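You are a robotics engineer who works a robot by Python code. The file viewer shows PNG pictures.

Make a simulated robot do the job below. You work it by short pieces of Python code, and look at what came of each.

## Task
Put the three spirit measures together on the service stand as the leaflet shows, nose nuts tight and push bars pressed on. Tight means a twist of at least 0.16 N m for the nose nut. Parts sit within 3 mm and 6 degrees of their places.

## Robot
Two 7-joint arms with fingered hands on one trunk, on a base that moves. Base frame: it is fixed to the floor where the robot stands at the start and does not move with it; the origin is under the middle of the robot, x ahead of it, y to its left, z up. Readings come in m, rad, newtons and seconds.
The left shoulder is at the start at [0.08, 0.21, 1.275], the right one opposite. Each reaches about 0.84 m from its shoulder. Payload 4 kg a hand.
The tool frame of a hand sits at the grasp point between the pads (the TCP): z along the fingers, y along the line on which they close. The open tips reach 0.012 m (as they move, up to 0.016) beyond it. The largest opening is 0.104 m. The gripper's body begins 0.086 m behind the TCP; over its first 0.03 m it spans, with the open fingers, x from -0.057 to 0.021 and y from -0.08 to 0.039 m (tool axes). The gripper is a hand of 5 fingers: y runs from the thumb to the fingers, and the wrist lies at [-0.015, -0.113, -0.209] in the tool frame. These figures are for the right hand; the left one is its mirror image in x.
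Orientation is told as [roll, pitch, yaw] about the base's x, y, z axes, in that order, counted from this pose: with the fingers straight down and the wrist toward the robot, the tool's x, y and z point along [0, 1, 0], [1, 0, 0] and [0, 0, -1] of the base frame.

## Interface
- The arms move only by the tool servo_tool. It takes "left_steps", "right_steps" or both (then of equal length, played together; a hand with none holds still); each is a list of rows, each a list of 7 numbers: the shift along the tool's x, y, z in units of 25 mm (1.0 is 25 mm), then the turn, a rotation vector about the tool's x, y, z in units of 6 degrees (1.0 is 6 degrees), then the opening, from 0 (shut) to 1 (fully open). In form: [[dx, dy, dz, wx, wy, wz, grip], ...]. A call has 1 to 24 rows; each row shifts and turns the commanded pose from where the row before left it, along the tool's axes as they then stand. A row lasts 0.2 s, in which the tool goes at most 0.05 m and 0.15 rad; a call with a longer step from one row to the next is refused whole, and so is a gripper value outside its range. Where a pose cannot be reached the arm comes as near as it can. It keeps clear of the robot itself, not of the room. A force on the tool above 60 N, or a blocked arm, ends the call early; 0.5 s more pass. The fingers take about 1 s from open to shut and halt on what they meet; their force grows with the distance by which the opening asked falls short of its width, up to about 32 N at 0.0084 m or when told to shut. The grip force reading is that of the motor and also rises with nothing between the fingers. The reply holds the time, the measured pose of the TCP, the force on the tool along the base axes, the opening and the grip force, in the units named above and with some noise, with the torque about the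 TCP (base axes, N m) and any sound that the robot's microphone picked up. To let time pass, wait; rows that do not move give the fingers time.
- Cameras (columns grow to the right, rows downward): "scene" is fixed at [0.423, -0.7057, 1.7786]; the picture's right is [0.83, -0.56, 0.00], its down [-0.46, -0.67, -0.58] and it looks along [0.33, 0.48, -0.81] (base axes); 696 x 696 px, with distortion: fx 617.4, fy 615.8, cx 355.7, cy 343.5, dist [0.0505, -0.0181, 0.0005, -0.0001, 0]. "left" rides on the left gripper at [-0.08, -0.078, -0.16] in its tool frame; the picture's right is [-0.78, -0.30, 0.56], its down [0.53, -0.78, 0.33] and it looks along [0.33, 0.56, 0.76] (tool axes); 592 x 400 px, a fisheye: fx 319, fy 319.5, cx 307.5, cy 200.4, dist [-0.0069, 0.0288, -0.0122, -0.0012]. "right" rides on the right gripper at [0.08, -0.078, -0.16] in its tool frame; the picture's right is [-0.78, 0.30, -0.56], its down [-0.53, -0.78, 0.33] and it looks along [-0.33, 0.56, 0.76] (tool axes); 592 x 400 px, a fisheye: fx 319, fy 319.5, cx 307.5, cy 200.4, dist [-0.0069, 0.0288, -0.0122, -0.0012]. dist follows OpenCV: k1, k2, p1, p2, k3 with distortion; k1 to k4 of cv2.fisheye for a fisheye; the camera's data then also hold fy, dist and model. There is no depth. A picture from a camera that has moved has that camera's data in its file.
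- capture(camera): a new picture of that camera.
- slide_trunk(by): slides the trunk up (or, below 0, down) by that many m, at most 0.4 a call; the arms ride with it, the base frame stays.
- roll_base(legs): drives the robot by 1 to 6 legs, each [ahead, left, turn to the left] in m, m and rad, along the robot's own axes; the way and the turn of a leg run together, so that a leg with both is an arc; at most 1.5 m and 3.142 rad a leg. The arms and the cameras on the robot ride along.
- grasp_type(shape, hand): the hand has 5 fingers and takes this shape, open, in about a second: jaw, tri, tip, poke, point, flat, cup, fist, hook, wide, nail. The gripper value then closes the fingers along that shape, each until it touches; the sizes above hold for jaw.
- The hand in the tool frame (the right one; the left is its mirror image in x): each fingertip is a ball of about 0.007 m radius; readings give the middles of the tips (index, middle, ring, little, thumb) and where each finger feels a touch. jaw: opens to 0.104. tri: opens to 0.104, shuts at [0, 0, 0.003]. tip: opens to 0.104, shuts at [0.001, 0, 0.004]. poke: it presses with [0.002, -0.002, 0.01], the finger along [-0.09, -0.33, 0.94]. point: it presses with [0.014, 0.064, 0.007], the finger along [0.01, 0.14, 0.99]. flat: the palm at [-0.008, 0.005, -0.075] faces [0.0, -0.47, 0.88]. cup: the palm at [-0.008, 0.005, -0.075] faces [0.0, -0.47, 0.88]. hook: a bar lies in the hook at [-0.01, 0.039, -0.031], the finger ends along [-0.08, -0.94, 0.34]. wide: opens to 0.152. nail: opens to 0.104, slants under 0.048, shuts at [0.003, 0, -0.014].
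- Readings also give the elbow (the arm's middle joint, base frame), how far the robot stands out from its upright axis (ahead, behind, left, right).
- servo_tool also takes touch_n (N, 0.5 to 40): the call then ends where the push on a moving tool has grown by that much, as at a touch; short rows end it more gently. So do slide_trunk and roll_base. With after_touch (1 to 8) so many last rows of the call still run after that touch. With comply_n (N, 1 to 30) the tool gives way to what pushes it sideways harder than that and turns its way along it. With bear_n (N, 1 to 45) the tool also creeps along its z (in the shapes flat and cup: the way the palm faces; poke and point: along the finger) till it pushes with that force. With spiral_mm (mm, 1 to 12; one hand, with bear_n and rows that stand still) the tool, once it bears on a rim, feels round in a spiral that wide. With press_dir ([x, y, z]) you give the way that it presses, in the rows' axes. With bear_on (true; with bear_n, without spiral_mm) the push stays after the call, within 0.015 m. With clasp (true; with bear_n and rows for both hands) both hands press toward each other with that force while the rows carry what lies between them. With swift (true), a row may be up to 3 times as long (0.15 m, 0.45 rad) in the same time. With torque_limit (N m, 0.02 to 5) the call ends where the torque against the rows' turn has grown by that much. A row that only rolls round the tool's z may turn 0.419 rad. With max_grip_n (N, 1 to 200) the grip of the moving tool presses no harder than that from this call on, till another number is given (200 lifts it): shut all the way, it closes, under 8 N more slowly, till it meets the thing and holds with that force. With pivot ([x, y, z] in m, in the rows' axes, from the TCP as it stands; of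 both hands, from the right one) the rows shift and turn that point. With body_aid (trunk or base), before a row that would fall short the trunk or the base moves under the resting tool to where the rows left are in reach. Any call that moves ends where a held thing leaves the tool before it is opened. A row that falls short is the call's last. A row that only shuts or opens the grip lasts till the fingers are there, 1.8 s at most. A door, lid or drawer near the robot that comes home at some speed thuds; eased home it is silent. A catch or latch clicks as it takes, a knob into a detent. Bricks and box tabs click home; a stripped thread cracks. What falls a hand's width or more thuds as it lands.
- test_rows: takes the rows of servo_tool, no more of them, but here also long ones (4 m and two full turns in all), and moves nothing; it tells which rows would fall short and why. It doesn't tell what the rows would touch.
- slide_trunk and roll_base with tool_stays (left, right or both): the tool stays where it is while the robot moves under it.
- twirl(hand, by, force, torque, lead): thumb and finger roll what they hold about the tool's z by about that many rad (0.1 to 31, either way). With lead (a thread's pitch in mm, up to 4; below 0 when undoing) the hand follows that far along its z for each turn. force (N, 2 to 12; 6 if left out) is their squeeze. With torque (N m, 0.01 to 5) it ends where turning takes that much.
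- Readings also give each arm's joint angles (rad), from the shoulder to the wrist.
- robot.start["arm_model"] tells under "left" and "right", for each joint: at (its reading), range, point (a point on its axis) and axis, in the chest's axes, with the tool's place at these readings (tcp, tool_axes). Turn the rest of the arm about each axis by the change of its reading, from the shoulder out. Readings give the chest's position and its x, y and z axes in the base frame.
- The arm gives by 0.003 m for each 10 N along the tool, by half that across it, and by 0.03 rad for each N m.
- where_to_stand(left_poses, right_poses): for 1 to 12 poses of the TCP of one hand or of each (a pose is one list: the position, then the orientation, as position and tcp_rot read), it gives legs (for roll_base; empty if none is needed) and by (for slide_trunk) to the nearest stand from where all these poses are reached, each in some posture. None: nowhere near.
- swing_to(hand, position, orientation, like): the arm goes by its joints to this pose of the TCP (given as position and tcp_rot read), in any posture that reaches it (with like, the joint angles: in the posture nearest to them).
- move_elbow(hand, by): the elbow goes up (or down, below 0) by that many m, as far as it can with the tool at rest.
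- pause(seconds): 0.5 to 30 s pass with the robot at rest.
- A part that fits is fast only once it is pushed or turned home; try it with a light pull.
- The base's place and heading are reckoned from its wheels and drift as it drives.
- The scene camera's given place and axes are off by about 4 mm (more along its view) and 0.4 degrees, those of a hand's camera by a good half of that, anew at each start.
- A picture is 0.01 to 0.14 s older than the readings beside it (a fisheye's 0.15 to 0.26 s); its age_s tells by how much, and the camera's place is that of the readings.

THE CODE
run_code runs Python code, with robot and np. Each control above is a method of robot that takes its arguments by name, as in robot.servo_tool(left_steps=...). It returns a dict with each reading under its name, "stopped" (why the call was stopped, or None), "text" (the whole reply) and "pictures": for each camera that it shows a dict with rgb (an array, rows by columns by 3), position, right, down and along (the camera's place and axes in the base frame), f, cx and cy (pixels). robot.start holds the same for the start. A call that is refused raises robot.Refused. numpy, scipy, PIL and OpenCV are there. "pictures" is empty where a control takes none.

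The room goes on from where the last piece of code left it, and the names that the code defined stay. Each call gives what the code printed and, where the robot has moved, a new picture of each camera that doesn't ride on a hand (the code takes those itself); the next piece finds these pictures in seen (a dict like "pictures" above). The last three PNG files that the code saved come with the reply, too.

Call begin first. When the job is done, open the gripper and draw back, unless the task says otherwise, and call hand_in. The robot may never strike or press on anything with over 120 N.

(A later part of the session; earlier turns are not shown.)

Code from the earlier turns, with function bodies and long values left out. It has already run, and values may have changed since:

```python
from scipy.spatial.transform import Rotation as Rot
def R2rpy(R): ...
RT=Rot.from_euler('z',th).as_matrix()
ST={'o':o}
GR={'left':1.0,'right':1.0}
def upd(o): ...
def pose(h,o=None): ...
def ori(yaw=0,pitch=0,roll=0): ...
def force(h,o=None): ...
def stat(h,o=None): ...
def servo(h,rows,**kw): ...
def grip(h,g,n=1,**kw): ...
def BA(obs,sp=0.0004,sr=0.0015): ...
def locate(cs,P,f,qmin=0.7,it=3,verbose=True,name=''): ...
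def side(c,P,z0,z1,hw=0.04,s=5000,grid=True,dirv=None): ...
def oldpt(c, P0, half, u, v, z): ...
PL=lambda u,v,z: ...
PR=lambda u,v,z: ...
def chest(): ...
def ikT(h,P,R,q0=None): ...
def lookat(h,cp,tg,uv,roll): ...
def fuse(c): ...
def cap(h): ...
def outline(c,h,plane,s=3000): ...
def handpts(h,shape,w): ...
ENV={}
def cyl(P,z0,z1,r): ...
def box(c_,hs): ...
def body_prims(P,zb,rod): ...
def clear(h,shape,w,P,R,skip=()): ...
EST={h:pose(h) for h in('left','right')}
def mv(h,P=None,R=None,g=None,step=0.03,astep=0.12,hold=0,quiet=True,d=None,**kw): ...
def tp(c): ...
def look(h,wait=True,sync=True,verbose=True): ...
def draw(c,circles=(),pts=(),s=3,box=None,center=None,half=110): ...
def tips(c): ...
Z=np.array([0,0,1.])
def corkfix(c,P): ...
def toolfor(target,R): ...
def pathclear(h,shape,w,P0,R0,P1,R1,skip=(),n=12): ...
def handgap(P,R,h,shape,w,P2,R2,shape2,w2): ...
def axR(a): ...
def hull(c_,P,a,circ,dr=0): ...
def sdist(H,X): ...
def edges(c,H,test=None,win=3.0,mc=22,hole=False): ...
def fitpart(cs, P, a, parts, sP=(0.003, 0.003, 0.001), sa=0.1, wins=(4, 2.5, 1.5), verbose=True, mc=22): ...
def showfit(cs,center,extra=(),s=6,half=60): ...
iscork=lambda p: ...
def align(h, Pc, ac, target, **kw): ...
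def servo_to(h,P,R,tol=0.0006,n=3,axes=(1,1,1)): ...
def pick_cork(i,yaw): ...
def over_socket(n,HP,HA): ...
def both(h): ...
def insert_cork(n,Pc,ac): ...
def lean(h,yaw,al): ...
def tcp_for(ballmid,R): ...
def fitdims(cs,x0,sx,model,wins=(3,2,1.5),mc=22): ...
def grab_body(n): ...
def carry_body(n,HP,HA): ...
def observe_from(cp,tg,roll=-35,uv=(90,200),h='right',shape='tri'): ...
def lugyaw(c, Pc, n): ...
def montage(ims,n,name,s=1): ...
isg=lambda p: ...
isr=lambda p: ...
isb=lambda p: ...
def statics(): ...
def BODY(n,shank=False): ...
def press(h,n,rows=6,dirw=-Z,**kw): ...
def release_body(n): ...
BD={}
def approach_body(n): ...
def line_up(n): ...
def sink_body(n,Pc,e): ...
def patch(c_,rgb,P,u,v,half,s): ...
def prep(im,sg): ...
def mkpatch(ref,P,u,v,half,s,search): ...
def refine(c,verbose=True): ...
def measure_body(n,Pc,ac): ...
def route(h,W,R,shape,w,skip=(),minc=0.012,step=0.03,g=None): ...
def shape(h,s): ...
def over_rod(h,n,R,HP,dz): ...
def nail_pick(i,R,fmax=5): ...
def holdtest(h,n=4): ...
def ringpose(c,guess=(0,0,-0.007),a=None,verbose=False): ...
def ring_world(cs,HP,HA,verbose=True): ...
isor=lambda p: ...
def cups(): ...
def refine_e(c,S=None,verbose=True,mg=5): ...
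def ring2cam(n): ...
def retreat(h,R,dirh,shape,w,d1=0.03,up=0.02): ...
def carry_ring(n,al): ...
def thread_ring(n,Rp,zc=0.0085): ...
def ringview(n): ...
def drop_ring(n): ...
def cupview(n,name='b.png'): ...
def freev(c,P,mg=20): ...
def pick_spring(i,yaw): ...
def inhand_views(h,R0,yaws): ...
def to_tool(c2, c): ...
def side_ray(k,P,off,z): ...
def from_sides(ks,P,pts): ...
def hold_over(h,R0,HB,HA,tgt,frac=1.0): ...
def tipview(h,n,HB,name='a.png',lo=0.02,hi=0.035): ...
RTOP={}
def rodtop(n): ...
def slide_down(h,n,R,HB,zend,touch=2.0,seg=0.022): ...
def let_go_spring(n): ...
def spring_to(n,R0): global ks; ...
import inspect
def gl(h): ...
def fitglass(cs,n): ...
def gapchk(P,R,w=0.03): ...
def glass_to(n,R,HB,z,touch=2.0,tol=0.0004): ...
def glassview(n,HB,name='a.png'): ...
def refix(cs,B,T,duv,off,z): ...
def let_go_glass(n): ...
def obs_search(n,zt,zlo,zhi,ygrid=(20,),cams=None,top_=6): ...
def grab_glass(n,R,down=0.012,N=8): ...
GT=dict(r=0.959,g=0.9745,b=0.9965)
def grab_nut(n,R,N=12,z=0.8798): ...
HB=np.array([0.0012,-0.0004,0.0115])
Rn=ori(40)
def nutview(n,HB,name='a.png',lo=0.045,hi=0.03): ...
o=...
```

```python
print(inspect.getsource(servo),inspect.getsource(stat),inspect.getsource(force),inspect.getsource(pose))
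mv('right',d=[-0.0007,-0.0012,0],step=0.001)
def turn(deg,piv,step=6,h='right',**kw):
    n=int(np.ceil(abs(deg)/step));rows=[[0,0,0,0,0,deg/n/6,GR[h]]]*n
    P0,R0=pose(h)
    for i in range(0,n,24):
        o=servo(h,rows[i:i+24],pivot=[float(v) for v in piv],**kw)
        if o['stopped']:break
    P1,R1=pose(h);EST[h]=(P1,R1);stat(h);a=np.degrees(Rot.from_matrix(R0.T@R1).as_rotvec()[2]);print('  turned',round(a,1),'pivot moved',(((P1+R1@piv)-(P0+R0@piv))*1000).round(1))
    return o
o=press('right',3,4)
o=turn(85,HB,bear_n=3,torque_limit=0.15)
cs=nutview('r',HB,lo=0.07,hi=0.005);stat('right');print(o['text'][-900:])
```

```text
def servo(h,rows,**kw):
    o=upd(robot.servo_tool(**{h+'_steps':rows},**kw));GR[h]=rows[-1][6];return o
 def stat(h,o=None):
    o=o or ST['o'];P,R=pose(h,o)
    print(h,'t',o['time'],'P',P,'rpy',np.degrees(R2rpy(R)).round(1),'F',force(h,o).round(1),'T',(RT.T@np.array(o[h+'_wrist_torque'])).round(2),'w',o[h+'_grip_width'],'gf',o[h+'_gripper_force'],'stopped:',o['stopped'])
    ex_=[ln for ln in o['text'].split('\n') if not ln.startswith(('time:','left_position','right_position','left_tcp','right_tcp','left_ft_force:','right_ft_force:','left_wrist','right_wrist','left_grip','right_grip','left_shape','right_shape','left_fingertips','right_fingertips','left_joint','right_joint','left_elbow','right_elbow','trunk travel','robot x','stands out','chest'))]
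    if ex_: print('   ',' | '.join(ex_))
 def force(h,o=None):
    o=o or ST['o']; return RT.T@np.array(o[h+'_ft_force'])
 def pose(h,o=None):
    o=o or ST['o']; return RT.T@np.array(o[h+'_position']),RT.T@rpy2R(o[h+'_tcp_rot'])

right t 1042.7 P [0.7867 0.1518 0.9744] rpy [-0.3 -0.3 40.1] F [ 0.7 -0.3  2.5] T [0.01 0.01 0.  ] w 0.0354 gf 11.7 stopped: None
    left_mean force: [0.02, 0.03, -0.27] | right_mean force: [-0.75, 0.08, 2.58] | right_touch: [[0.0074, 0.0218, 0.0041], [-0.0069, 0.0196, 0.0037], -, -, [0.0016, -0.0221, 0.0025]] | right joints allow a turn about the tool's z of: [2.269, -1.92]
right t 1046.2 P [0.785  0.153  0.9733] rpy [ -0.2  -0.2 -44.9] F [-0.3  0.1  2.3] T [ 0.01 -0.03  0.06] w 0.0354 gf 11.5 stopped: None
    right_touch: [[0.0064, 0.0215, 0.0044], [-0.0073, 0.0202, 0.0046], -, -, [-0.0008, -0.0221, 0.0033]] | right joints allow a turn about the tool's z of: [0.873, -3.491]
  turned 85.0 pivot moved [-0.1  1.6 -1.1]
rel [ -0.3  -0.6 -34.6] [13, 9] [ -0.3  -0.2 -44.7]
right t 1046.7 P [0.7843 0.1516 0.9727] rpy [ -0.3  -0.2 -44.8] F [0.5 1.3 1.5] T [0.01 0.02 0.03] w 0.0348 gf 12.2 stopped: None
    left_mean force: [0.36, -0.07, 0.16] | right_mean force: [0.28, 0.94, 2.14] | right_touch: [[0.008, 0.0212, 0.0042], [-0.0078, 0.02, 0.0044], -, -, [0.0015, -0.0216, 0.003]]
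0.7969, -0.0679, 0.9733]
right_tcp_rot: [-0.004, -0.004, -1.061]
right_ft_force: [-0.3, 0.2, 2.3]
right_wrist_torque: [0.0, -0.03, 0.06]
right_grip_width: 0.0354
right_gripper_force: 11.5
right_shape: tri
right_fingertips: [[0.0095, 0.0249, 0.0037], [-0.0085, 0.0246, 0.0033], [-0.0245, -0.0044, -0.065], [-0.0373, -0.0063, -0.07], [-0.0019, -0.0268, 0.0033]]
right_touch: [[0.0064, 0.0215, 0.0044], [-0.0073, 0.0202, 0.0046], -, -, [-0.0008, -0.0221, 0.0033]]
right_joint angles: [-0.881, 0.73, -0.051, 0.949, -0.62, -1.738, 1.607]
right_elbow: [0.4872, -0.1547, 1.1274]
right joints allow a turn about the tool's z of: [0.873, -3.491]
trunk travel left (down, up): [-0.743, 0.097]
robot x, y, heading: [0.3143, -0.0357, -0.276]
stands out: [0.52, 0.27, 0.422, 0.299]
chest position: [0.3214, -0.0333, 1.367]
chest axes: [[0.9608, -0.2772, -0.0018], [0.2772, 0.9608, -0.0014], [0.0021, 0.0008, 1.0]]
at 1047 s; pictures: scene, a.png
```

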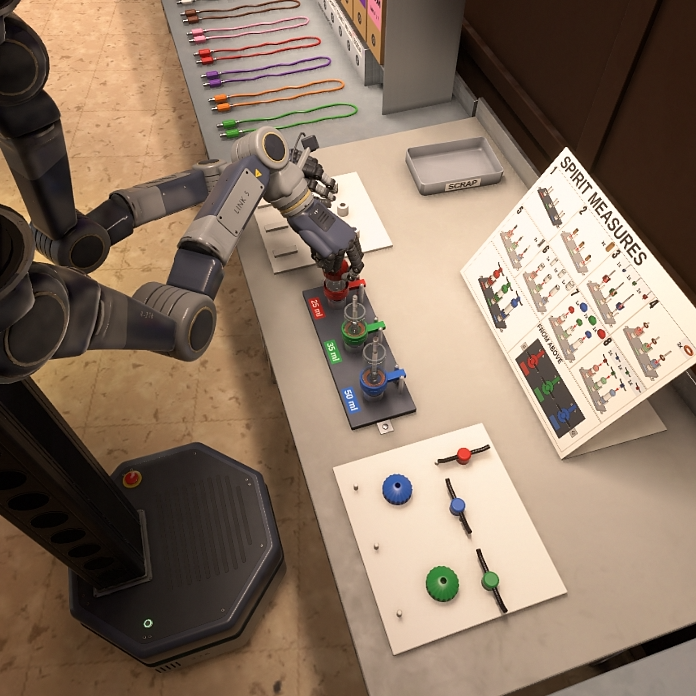

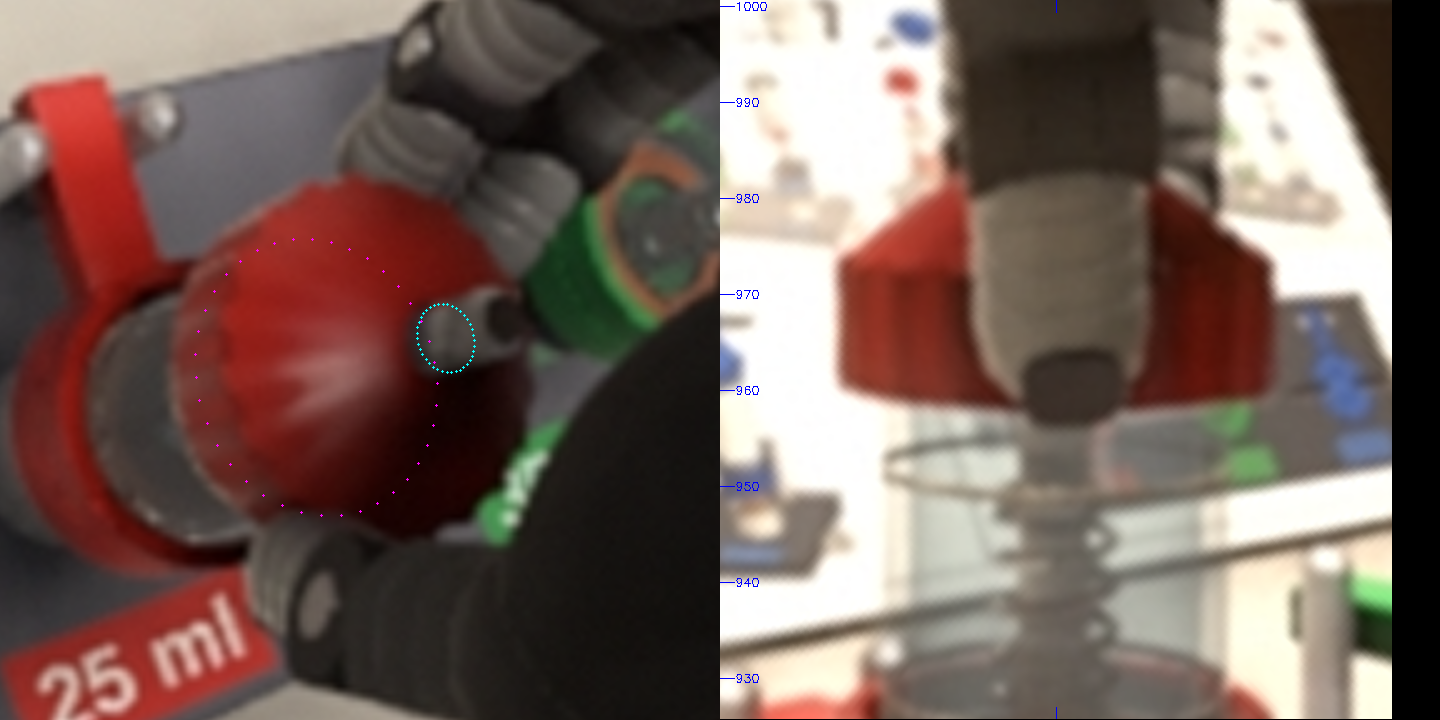

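```python
Pt,Rt=EST['right'];B=Pt+Rt@HB
for y in (-70,-50,0,60,80,100,120):
    R=ori(y);P=B-R@HB;print(y,gapchk(P,R,0.06),clear('right','tri',0.058,P,R,('bodyr','glr','sprr'))[:2],np.round(ikT('right',P,R)[1:3],3))
grip('right',0.56,3);stat('right')
o=turn(-125,HB,step=8)
cs=nutview('r',HB,lo=0.07,hi=0.005)
```

```text
-70 0.031 (np.float64(0.0351), 'glg') [0.    0.447]
-50 0.035 (np.float64(0.036), 'stand') [0.    0.548]
0 0.06 (np.float64(0.0337), 'stand') [0.   0.67]
60 0.042 (np.float64(0.0376), 'stand') [0.    0.975]
80 0.042 (np.float64(0.0376), 'glg') [0.    0.962]
100 0.043 (np.float64(0.0379), 'glg') [0.    0.849]
120 0.036 (np.float64(0.0427), 'stand') [0.    0.676]
right t 1048.4 P [0.7849 0.1503 0.9727] rpy [ -0.3  -0.2 -44.8] F [-0.2  0.2 -0.4] T [-0.    0.01  0.02] w 0.0598 gf 0.1 stopped: None
    left_mean force: [-0.08, 0.03, -0.03] | right_mean force: [0.16, 0.08, 0.68] | right joints allow a turn about the tool's z of: [0.873, -3.491]
right t 1052.1 P [0.7871 0.1526 0.9733] rpy [-0.1 -0.1 80.1] F [ 0.3 -0.3 -0.3] T [ 0.    0.   -0.01] w 0.0598 gf 0.1 stopped: None
    right joints allow a turn about the tool's z of: [2.967, -1.222]
  turned -124.8 pivot moved [0.5 1.1 0.6]
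rel [ -1.3  -1.3 -35.6] [5, 6] [-0.1 -0.  79.9]
at 1053 s; pictures: scene, a.png
```

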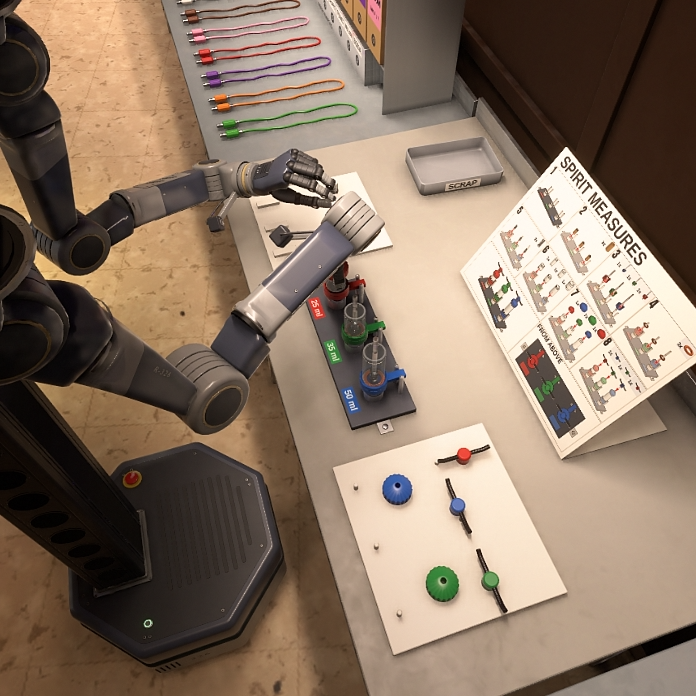

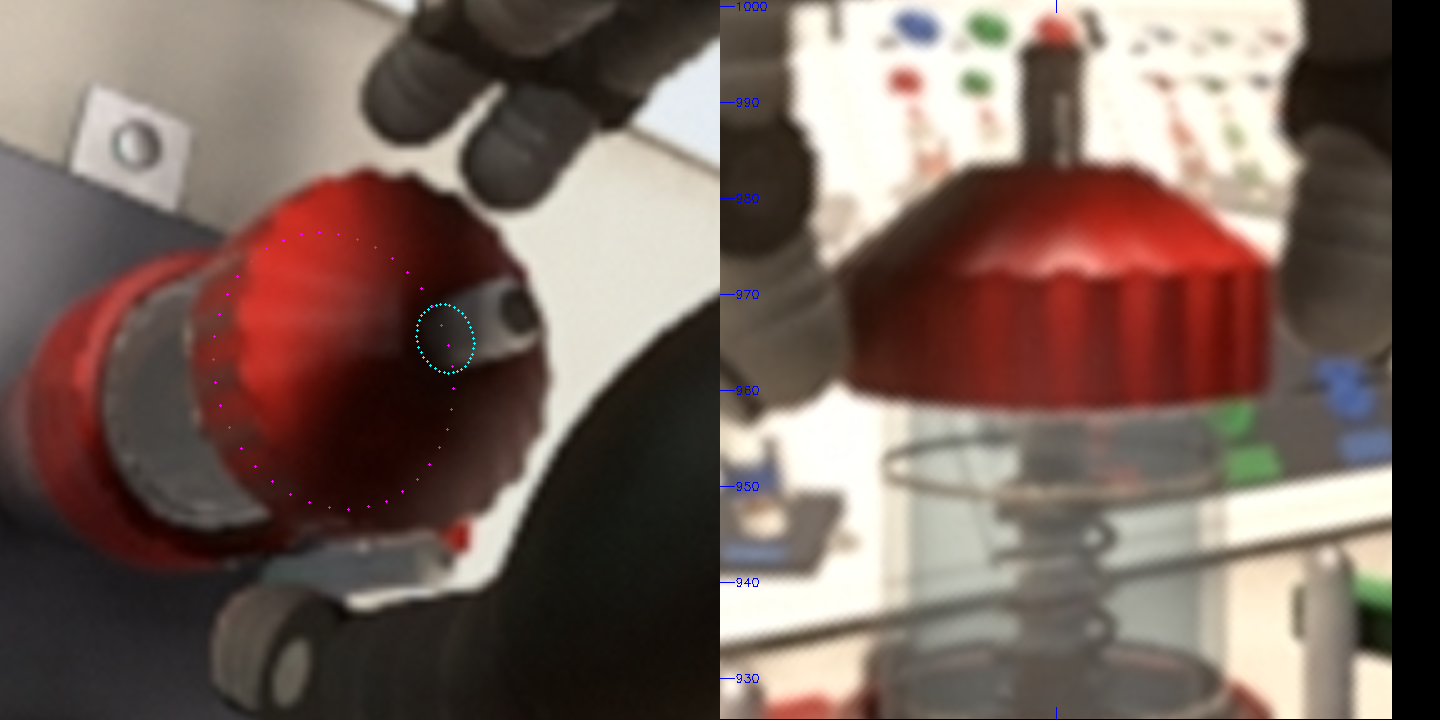

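```python
PV=np.array([0.0007,-0.0005,0.011])
def nut_height(n,c2,zb):
    # top of the cone in the side view, left and right of the rod
    im=side(c2,np.r_[BD[n][0][:2],0],zb+0.012,zb+0.034,0.012,10000,grid=False).astype(float)
    return im
def stroke(n,zb,y0=90,deg=140,N=14,tl=0.12,bear=2.5,rel=True):
    R=ori(y0);T=np.r_[(BD[n][0][:2]+RTOP[n][:2])/2,zb]
    cur=np.degrees(R2rpy(EST['right'][1])[2])
    if abs(cur-y0)>8: turn(cur-y0,PV,step=8)
    look('right',verbose=False);mv('right',T-R@PV,R,step=0.002);servo_to('right',T-R@PV,R,0.0007,2)
    cs=nutview(n,PV,'s.png' if False else 'a.png',lo=0.07,hi=0.005)
    grip('right',0.0,1,max_grip_n=N);upd(robot.pause(seconds=0.5));stat('right')
    o=turn(deg,PV,bear_n=bear,torque_limit=tl)
    if rel and not o['stopped']:grip('right',0.56,3)
    return o
o=stroke('r',0.9605)
```

```text
right t 1053.4 P [0.787  0.1525 0.9728] rpy [ 0.1  0.1 90.1] F [-0.5 -0.4 -0.3] T [ 0.01 -0.01 -0.01] w 0.0598 gf 0.1 stopped: None
    right joints allow a turn about the tool's z of: [3.142, -1.047]
  turned -10.1 pivot moved [-0.1 -0.1 -0.3]
servo err mm [-0.   0.5  0.1] tries 1
rel [  0.   -0.5 -35.3] [6, 6] [ 0.1  0.1 90.1]
right t 1058.5 P [0.7875 0.1534 0.972 ] rpy [ 0.1  0.2 90. ] F [-0.5  0.2  0. ] T [-0.    0.01 -0.01] w 0.0372 gf 14.1 stopped: None
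    left_mean force: [0.34, -0.09, 0.01] | right_mean force: [0.26, 0.01, -0.05] | right_touch: [[0.0067, 0.0204, 0.0044], [-0.0073, 0.0195, 0.0043], -, -, [-0.0012, -0.0238, 0.0036]]
right t 1063.7 P [0.7862 0.1529 0.9693] rpy [  0.2   0.  -50. ] F [-0.2 -0.1  2.7] T [-0.01 -0.01  0.05] w 0.0364 gf 13.5 stopped: None
    right_touch: [[0.0064, 0.0203, 0.004], [-0.0079, 0.0186, 0.0042], -, -, [0.0005, -0.0236, 0.0033]] | right joints allow a turn about the tool's z of: [0.698, -3.491]
  turned 140.1 pivot moved [-0.3  0.9 -2.7]
at 1066 s; pictures: scene, a.png
```

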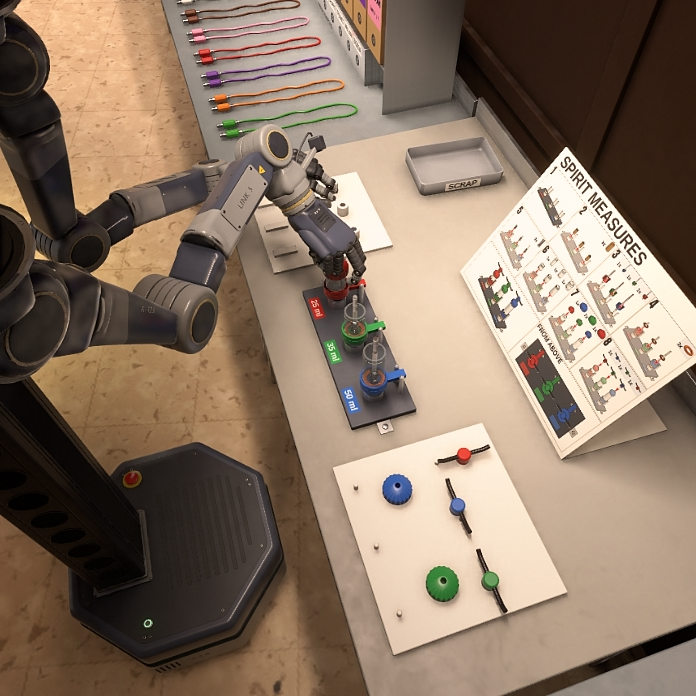

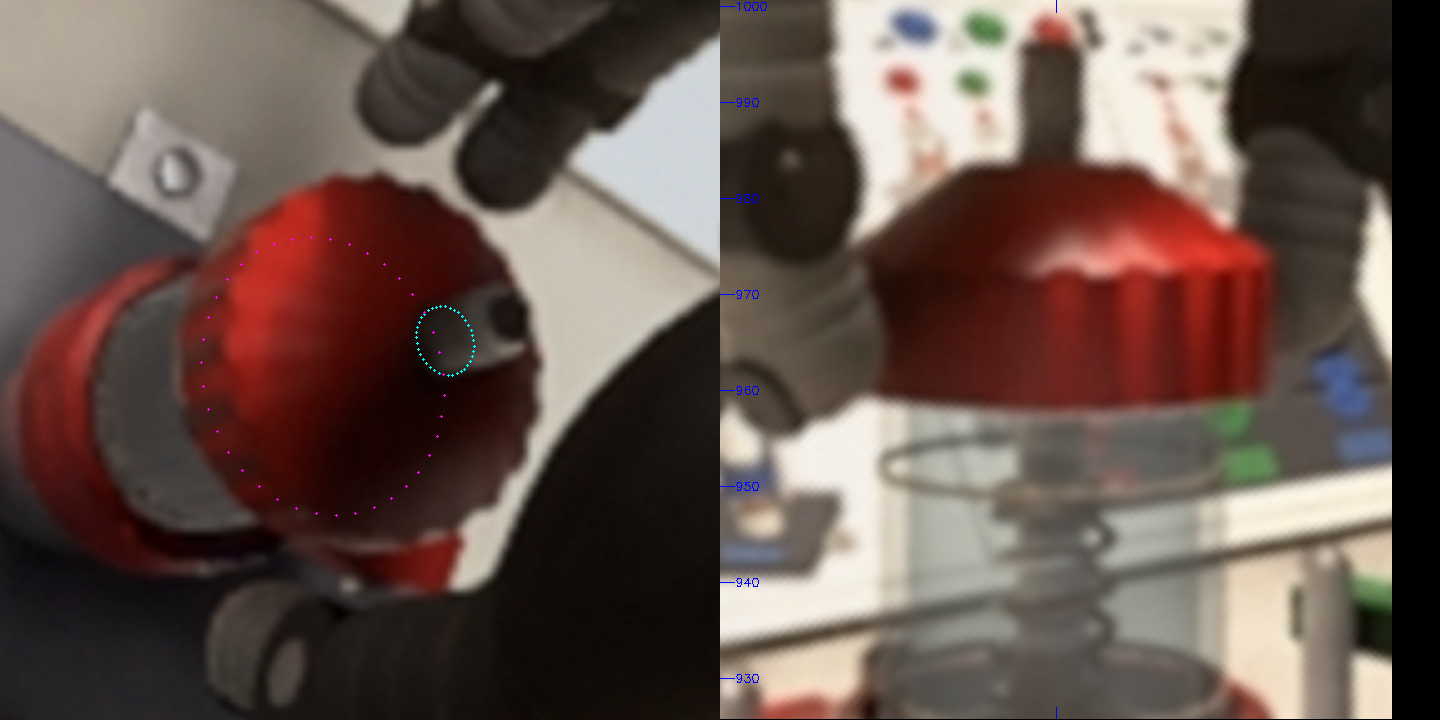

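```python
o=stroke('r',0.9597)
```

```text
right t 1069.6 P [0.7874 0.1537 0.9695] rpy [-0.3  0.2 90.1] F [-0.  -0.6 -0.4] T [0.   0.   0.02] w 0.058 gf 0.0 stopped: None
    right joints allow a turn about the tool's z of: [3.142, -1.047]
  turned -139.8 pivot moved [-0.  -0.1 -0.7]
servo err mm [ 0.1 -0.8  0.2] tries 1
rel [ -0.1   0.7 -36.2] [6, 6] [-0.2  0.1 90. ]
right t 1074.7 P [0.787  0.1562 0.9708] rpy [-0.2  0.1 90.1] F [0.5 0.1 0.1] T [ 0.04 -0.04 -0.05] w 0.0353 gf 14.2 stopped: None
    left_mean force: [0.06, -0.13, 0.31] | right_mean force: [-0.13, 0.04, 0.27] | right_touch: [[0.007, 0.0193, 0.0045], [-0.0078, 0.0199, 0.0044], -, -, [-0.0011, -0.0247, 0.003]]
right t 1079.9 P [0.7863 0.1525 0.9697] rpy [  0.1  -0.2 -49.8] F [ 0.2 -0.3  3.6] T [-0.04 -0.03  0.02] w 0.0361 gf 14.0 stopped: None
    right_touch: [[0.0073, 0.0202, 0.0039], [-0.0083, 0.0201, 0.0035], -, -, [0.0005, -0.0229, 0.0034]] | right joints allow a turn about the tool's z of: [0.698, -3.491]
  turned 139.9 pivot moved [ 0.2 -2.4 -1.1]
at 1081 s; pictures: scene, a.png
```

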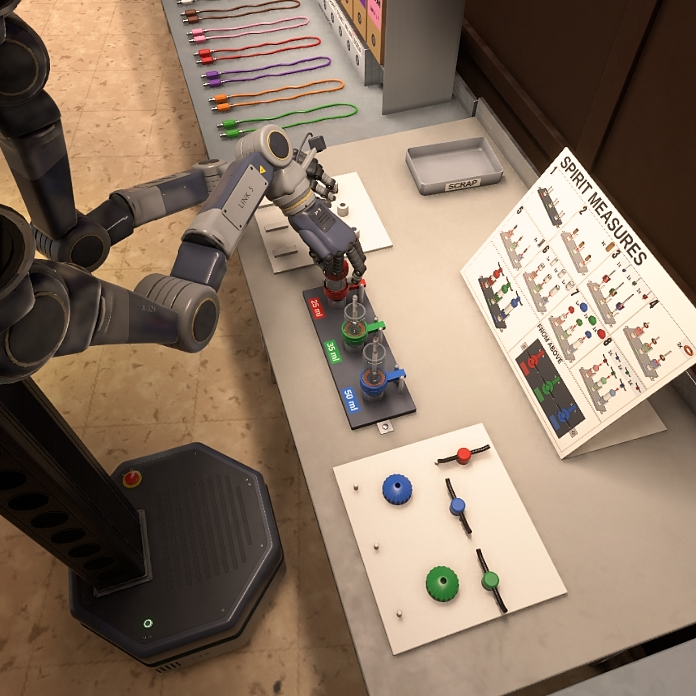

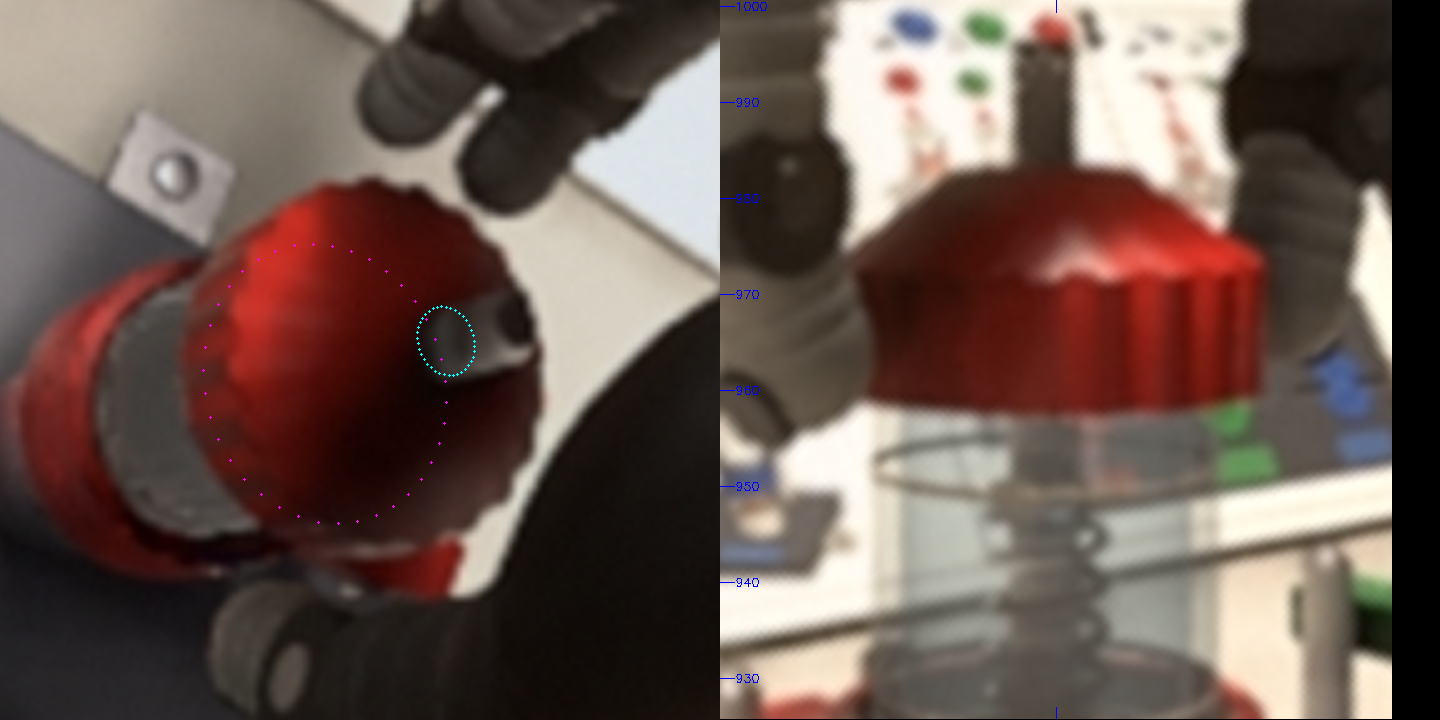

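```python
def nut_edge(n,c2,z):
    im=side(c2,np.r_[BD[n][0][:2],0],z-0.008,z+0.006,0.016,20000,grid=False).astype(float)
    k='rgb'.index(n);col=np.r_[np.arange(60,200)];a=im[:,col].mean(1);f=(2*a[:,k]-a[:,(k+1)%3]-a[:,(k+2)%3])/(a.sum(1)+20)
    hi=np.median(f[:50]);lo=np.median(f[-40:]);j=np.where(f>(hi+lo)/2)[0];j=j[np.r_[np.diff(j)>1,True]][0]
    return (z+0.006-j/20000)*1000
LOG=[]
def stroke(n,zb,y0=90,deg=140,N=14,tl=0.12,bear=2.5,rel=True):
    R=ori(y0);T=np.r_[(BD[n][0][:2]+RTOP[n][:2])/2,zb]
    cur=np.degrees(R2rpy(EST['right'][1])[2])
    if abs(cur-y0)>8: turn(cur-y0,PV,step=9,q=True)
    look('right',verbose=False);mv('right',T-R@PV,R,step=0.002);c=look('right',verbose=False);e=T-R@PV-EST['right'][0]
    if np.linalg.norm(e)>0.001:mv('right',d=e,step=0.002)
    cs=nutview(n,PV,'a.png',lo=0.07,hi=0.005);ze=nut_edge(n,cs[1],zb-0.002);LOG.append((n,round(ze,2)));print('edge',round(ze,2))
    grip('right',0.0,1,max_grip_n=N);upd(robot.pause(seconds=0.5))
    o=turn(deg,PV,bear_n=bear,torque_limit=tl,q=True)
    if rel and not o['stopped']:grip('right',0.56,3)
    return o
def turn(deg,piv,step=6,h='right',q=False,**kw):
    n=int(np.ceil(abs(deg)/step));rows=[[0,0,0,0,0,deg/n/6,GR[h]]]*n
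    P0,R0=pose(h)
    for i in range(0,n,24):
        o=servo(h,rows[i:i+24],pivot=[float(v) for v in piv],**kw)
        if o['stopped']:break
    P1,R1=pose(h);EST[h]=(P1,R1);a=np.degrees(Rot.from_matrix(R0.T@R1).as_rotvec()[2])
    if not q or o['stopped'] or 'sound' in o['text'] or 'hear' in o['text']:stat(h)
    print('  turned',round(a,1),'pivot moved',(((P1+R1@piv)-(P0+R0@piv))*1000).round(1),'F',force(h).round(1),'Tz',o[h+'_wrist_torque'][2],'w',o[h+'_grip_width'])
    return o
zb=0.9597
for k in range(4):
    o=stroke('r',zb);zb-=0.0004
    if o['stopped']:break
print(LOG)
```

```text
turned -139.9 pivot moved [-0.4  0.9 -1.6] F [-0.  -0.3 -0.3] Tz -0.02 w 0.0581
rel [ -0.1  -0.3 -36.7] [6, 5] [-0.2 -0.1 89.9]
edge 957.6
  turned 140.3 pivot moved [0.5 0.6 0.2] F [0.2 0.3 2.8] Tz 0.02 w 0.0368
  turned -140.0 pivot moved [ 0.1  1.4 -0.3] F [-0.2  0.4 -0.4] Tz 0.0 w 0.0584
rel [  0.8  -0.1 -35.6] [6, 6] [-0.1 -0.1 90.1]
edge 957.2
  turned 140.2 pivot moved [-0.9 -0.7 -1. ] F [-0.8  1.3  2.7] Tz 0.05 w 0.0359
  turned -140.0 pivot moved [ 0.5 -1.8  0.2] F [ 0.5 -0.7  0.1] Tz 0.02 w 0.0592
rel [ -0.8   0.1 -36.6] [6, 5] [-0.1 -0.2 90.1]
edge 956.5
  turned 140.1 pivot moved [ 1.1 -2.2 -1.1] F [ 0.5 -0.6  3.3] Tz 0.02 w 0.0359
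  turned -139.9 pivot moved [-2.2 -0.6 -0.1] F [-0.2 -0.7  0.3] Tz 0.02 w 0.058
rel [ -0.1   0.1 -36.6] [6, 5] [ 0.1 -0.  90.3]
edge 955.75
  turned 140.2 pivot moved [-1.6 -0.3 -0.8] F [-1.  -0.1  1.8] Tz 0.07 w 0.0363
[('r', np.float64(957.6)), ('r', np.float64(957.2)), ('r', np.float64(956.5)), ('r', np.float64(955.75))]
at 1141 s; pictures: scene, a.png
```

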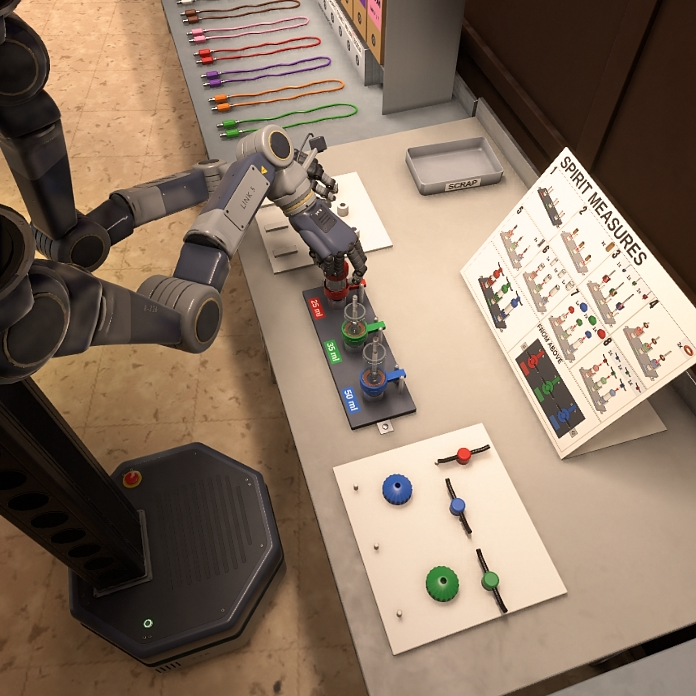

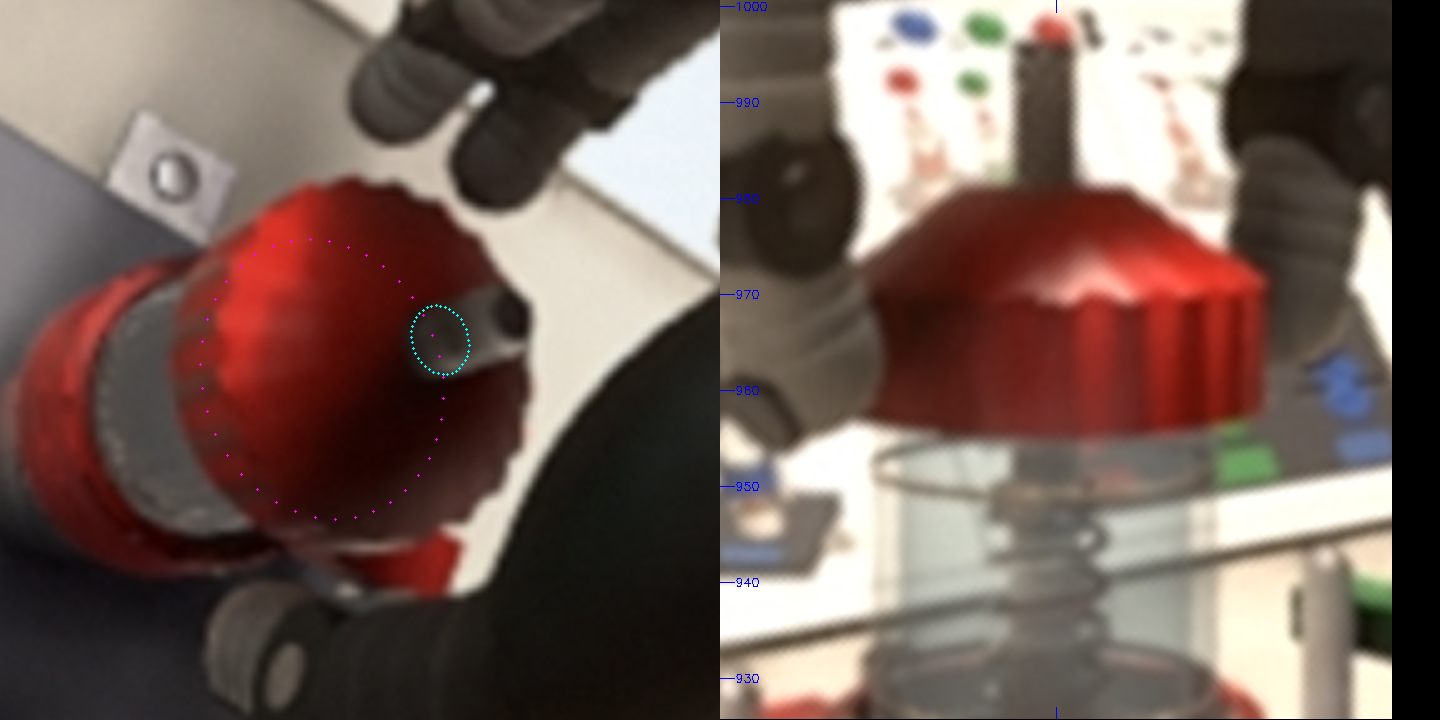

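```python
zb=0.9577
for k in range(4):
    o=stroke('r',zb);zb-=0.00058
    if o['stopped']:break
print(LOG)
```

```text
turned -140.0 pivot moved [ 0.3 -1.4 -0.4] F [ 0.   0.3 -0.8] Tz 0.02 w 0.0581
rel [  0.1  -0.1 -38.2] [6, 5] [ 0.2 -0.1 90. ]
edge 955.45
  turned 139.7 pivot moved [ 0.5  3.6 -0.3] F [ 0.7 -0.7  1.6] Tz 0.09 w 0.0371
  turned -139.5 pivot moved [ 1.3 -2.   0.1] F [ 0.4 -0.4  0.7] Tz -0.04 w 0.0576
rel [ -0.6   0.3 -38.4] [6, 5] [-0.3  0.2 90.2]
edge 954.97
right t 1165.2 P [0.7874 0.1551 0.9677] rpy [-0.1 -0.2 75.5] F [-0.2  0.5  2.2] T [-0.03  0.02  0.1 ] w 0.0374 gf 13.6 stopped: stopped in row 4 (right hand): the torque grew by the amount asked; the commanded pose is now the measured one
    right_touch: [[0.0071, 0.0204, 0.0038], [-0.009, 0.0209, 0.0038], -, -, [-0.0019, -0.0234, 0.0032]] | right joints allow a turn about the tool's z of: [2.793, -1.396] | stopped in row 4 (right hand): the torque grew by the amount asked; the commanded pose is now the measured one
  turned 14.7 pivot moved [ 1.7  1.2 -0.3] F [-0.2  0.5  2.2] Tz 0.1 w 0.0374
[('r', np.float64(957.6)), ('r', np.float64(957.2)), ('r', np.float64(956.5)), ('r', np.float64(955.75)), ('r', np.float64(955.45)), ('r', np.float64(954.97))]
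at 1165 s; pictures: scene, a.png
```

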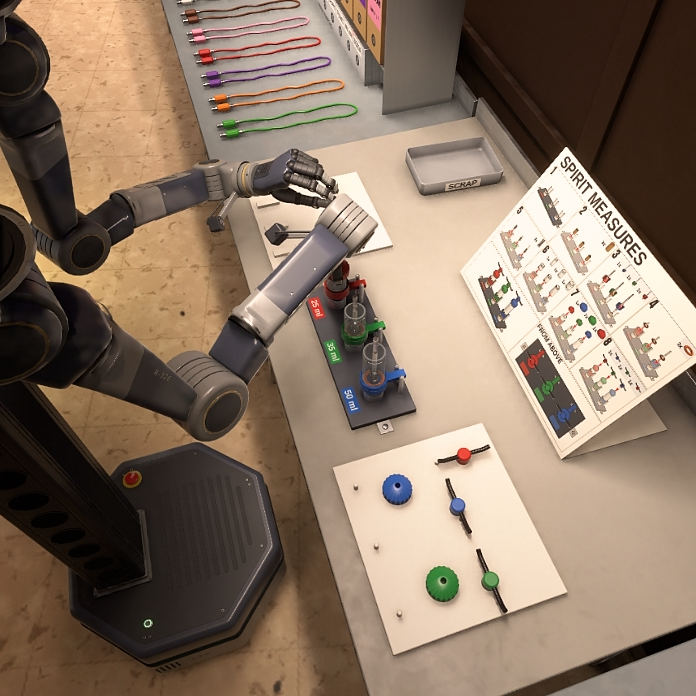

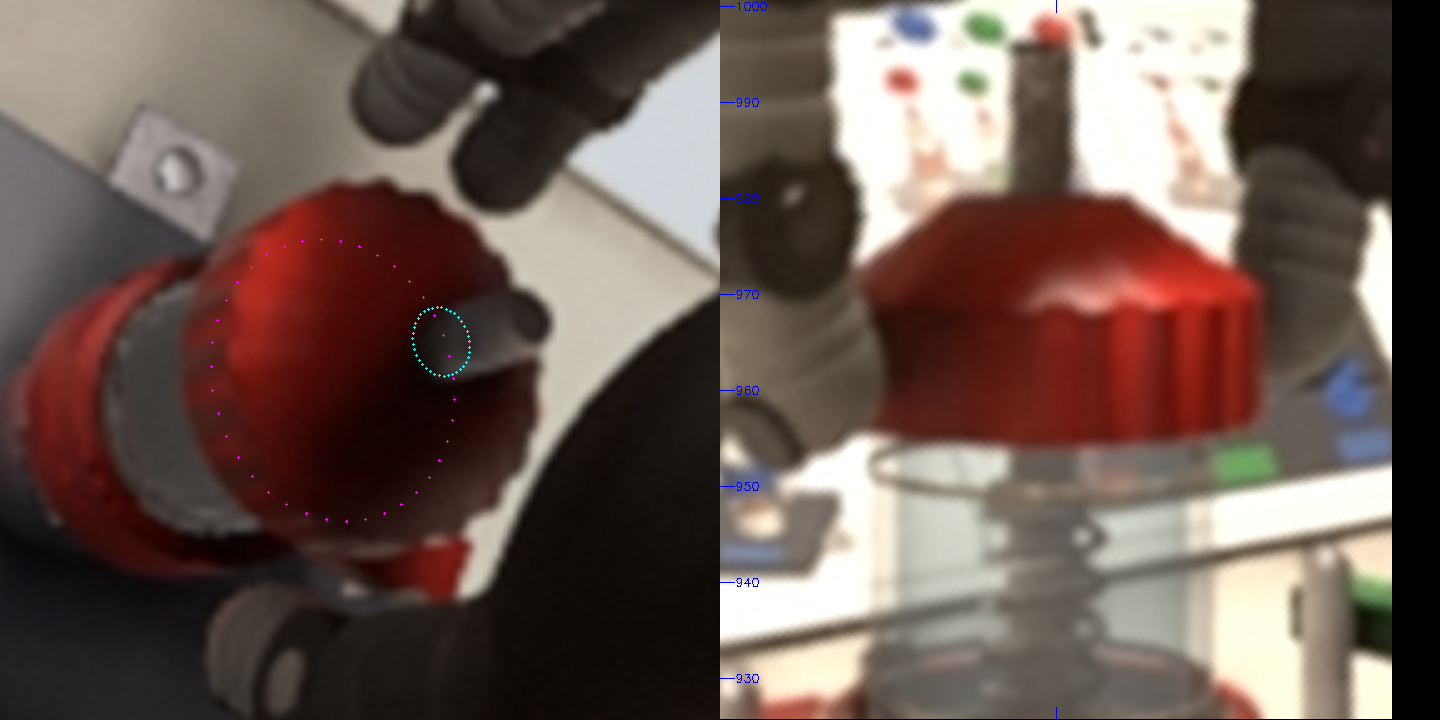

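```python
def mtorque(h='right',n=5):
    T=[];F=[]
    for k in range(n):
        o=upd(robot.pause(seconds=0.5));T.append(RT.T@np.array(o[h+'_wrist_torque']));F.append(force(h))
    return np.mean(T,0),np.mean(F,0)
grip('right',0.0,2,max_grip_n=22);print(mtorque(),ST['o']['right_gripper_force'])
c0=cap('right');ims=[draw(c0,[],s=5,center=EST['right'][0],half=60)]
for k in range(3):
    o=turn(10,PV,step=2.5,bear_n=2.5,torque_limit=0.12,q=True);T_,F_=mtorque();print('yaw',np.degrees(R2rpy(pose('right')[1])[2]).round(1),'T',T_.round(3),'F',F_.round(1))
    if T_[2]>0.19 or o['stopped']:break
c0=cap('right');ims.append(draw(c0,[],s=5,center=EST['right'][0],half=60));montage(ims,2,'b.png')
```

```text
(array([-0.0066,  0.0085,  0.196 ]), array([0.4017, 0.7799, 1.8   ])) 22.0
  turned 9.6 pivot moved [-0.1 -1.2  0.3] F [-0.1  2.8  3.1] Tz 0.3 w 0.0335
yaw 66.0 T [0.021 0.012 0.282] F [-0.3  2.6  3.3]
at 1172 s; pictures: scene, b.png
```

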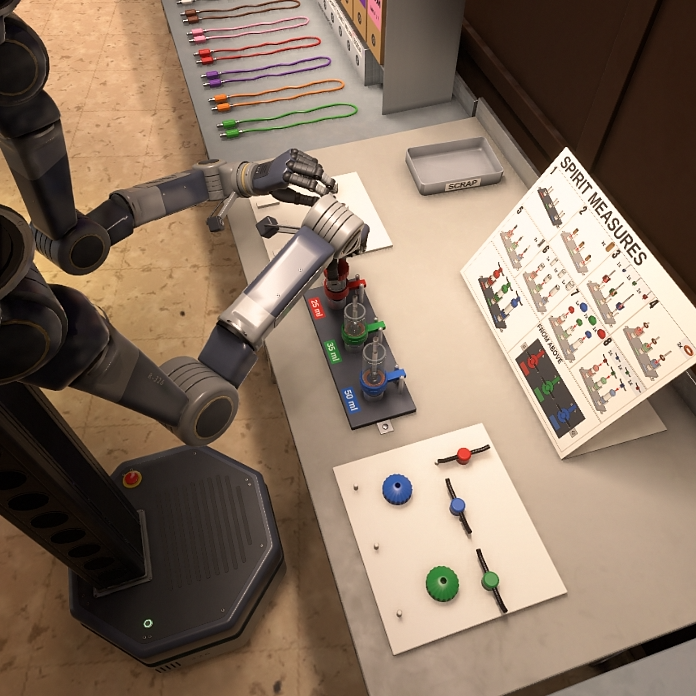

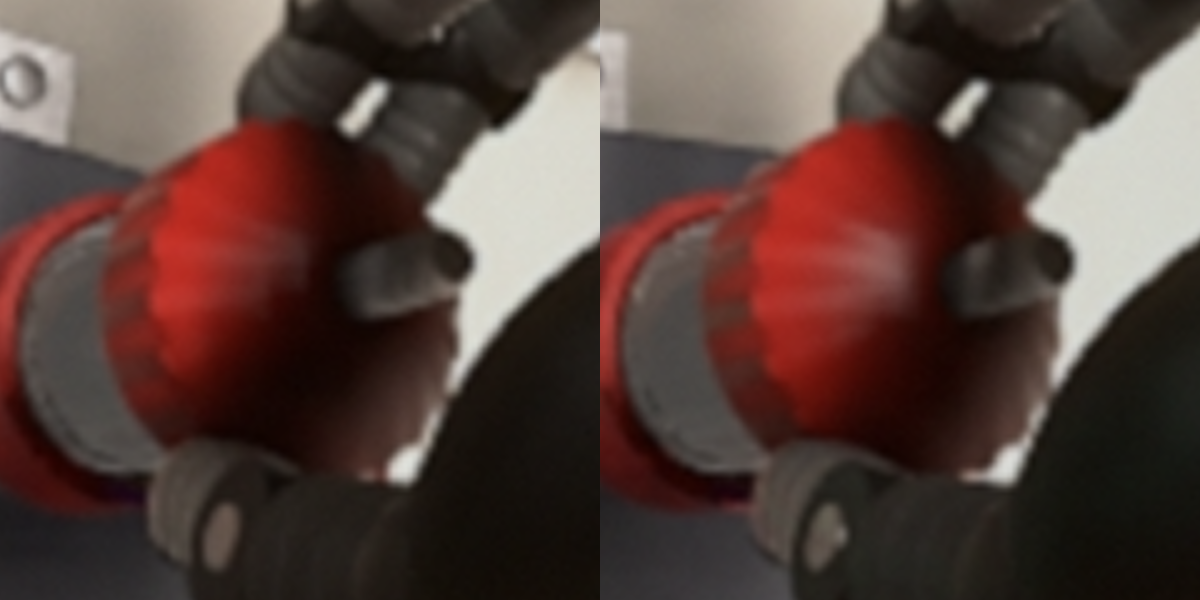

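```python
def let_go_nut(n):
    grip('right',0.0,3,max_grip_n=6);stat('right');grip('right',0.58,3);P,R=pose('right');EST['right']=(P,R)
    mv('right',d=Z*0.02,step=0.008,touch_n=3);mv('right',[P[0],P[1],RTOP[n][2]+0.03],ori(20),step=0.012)
    cs=both('right');T=BD[n][0]
    montage([draw(cs[0],[],s=5,center=np.r_[T[:2],GT[n]-0.01],half=72),side(cs[1],T,0.875,RTOP[n][2]+0.01,0.06,720/(RTOP[n][2]-0.865))],2,'a.png')
    ENV['nutOn'+n]=[cyl(T,GT[n]-0.003,GT[n]+0.012,0.023),cyl(T,GT[n],GT[n]+0.022,0.012)];return cs
cs=let_go_nut('r')
```

```text
right t 1173.0 P [0.7868 0.1544 0.9678] rpy [-0.1 -0.2 65.9] F [-0.5  3.   2.8] T [0.07 0.02 0.17] w 0.037 gf 6.7 stopped: None
    left_mean force: [0.08, 0.22, 0.15] | right_mean force: [0.41, 2.77, 3.49] | right_touch: [[0.0064, 0.0205, 0.004], [-0.0089, 0.0214, 0.0041], -, -, [0.0011, -0.0223, 0.0025]] | right joints allow a turn about the tool's z of: [2.618, -1.396]
at 1179 s; pictures: scene, a.png
```

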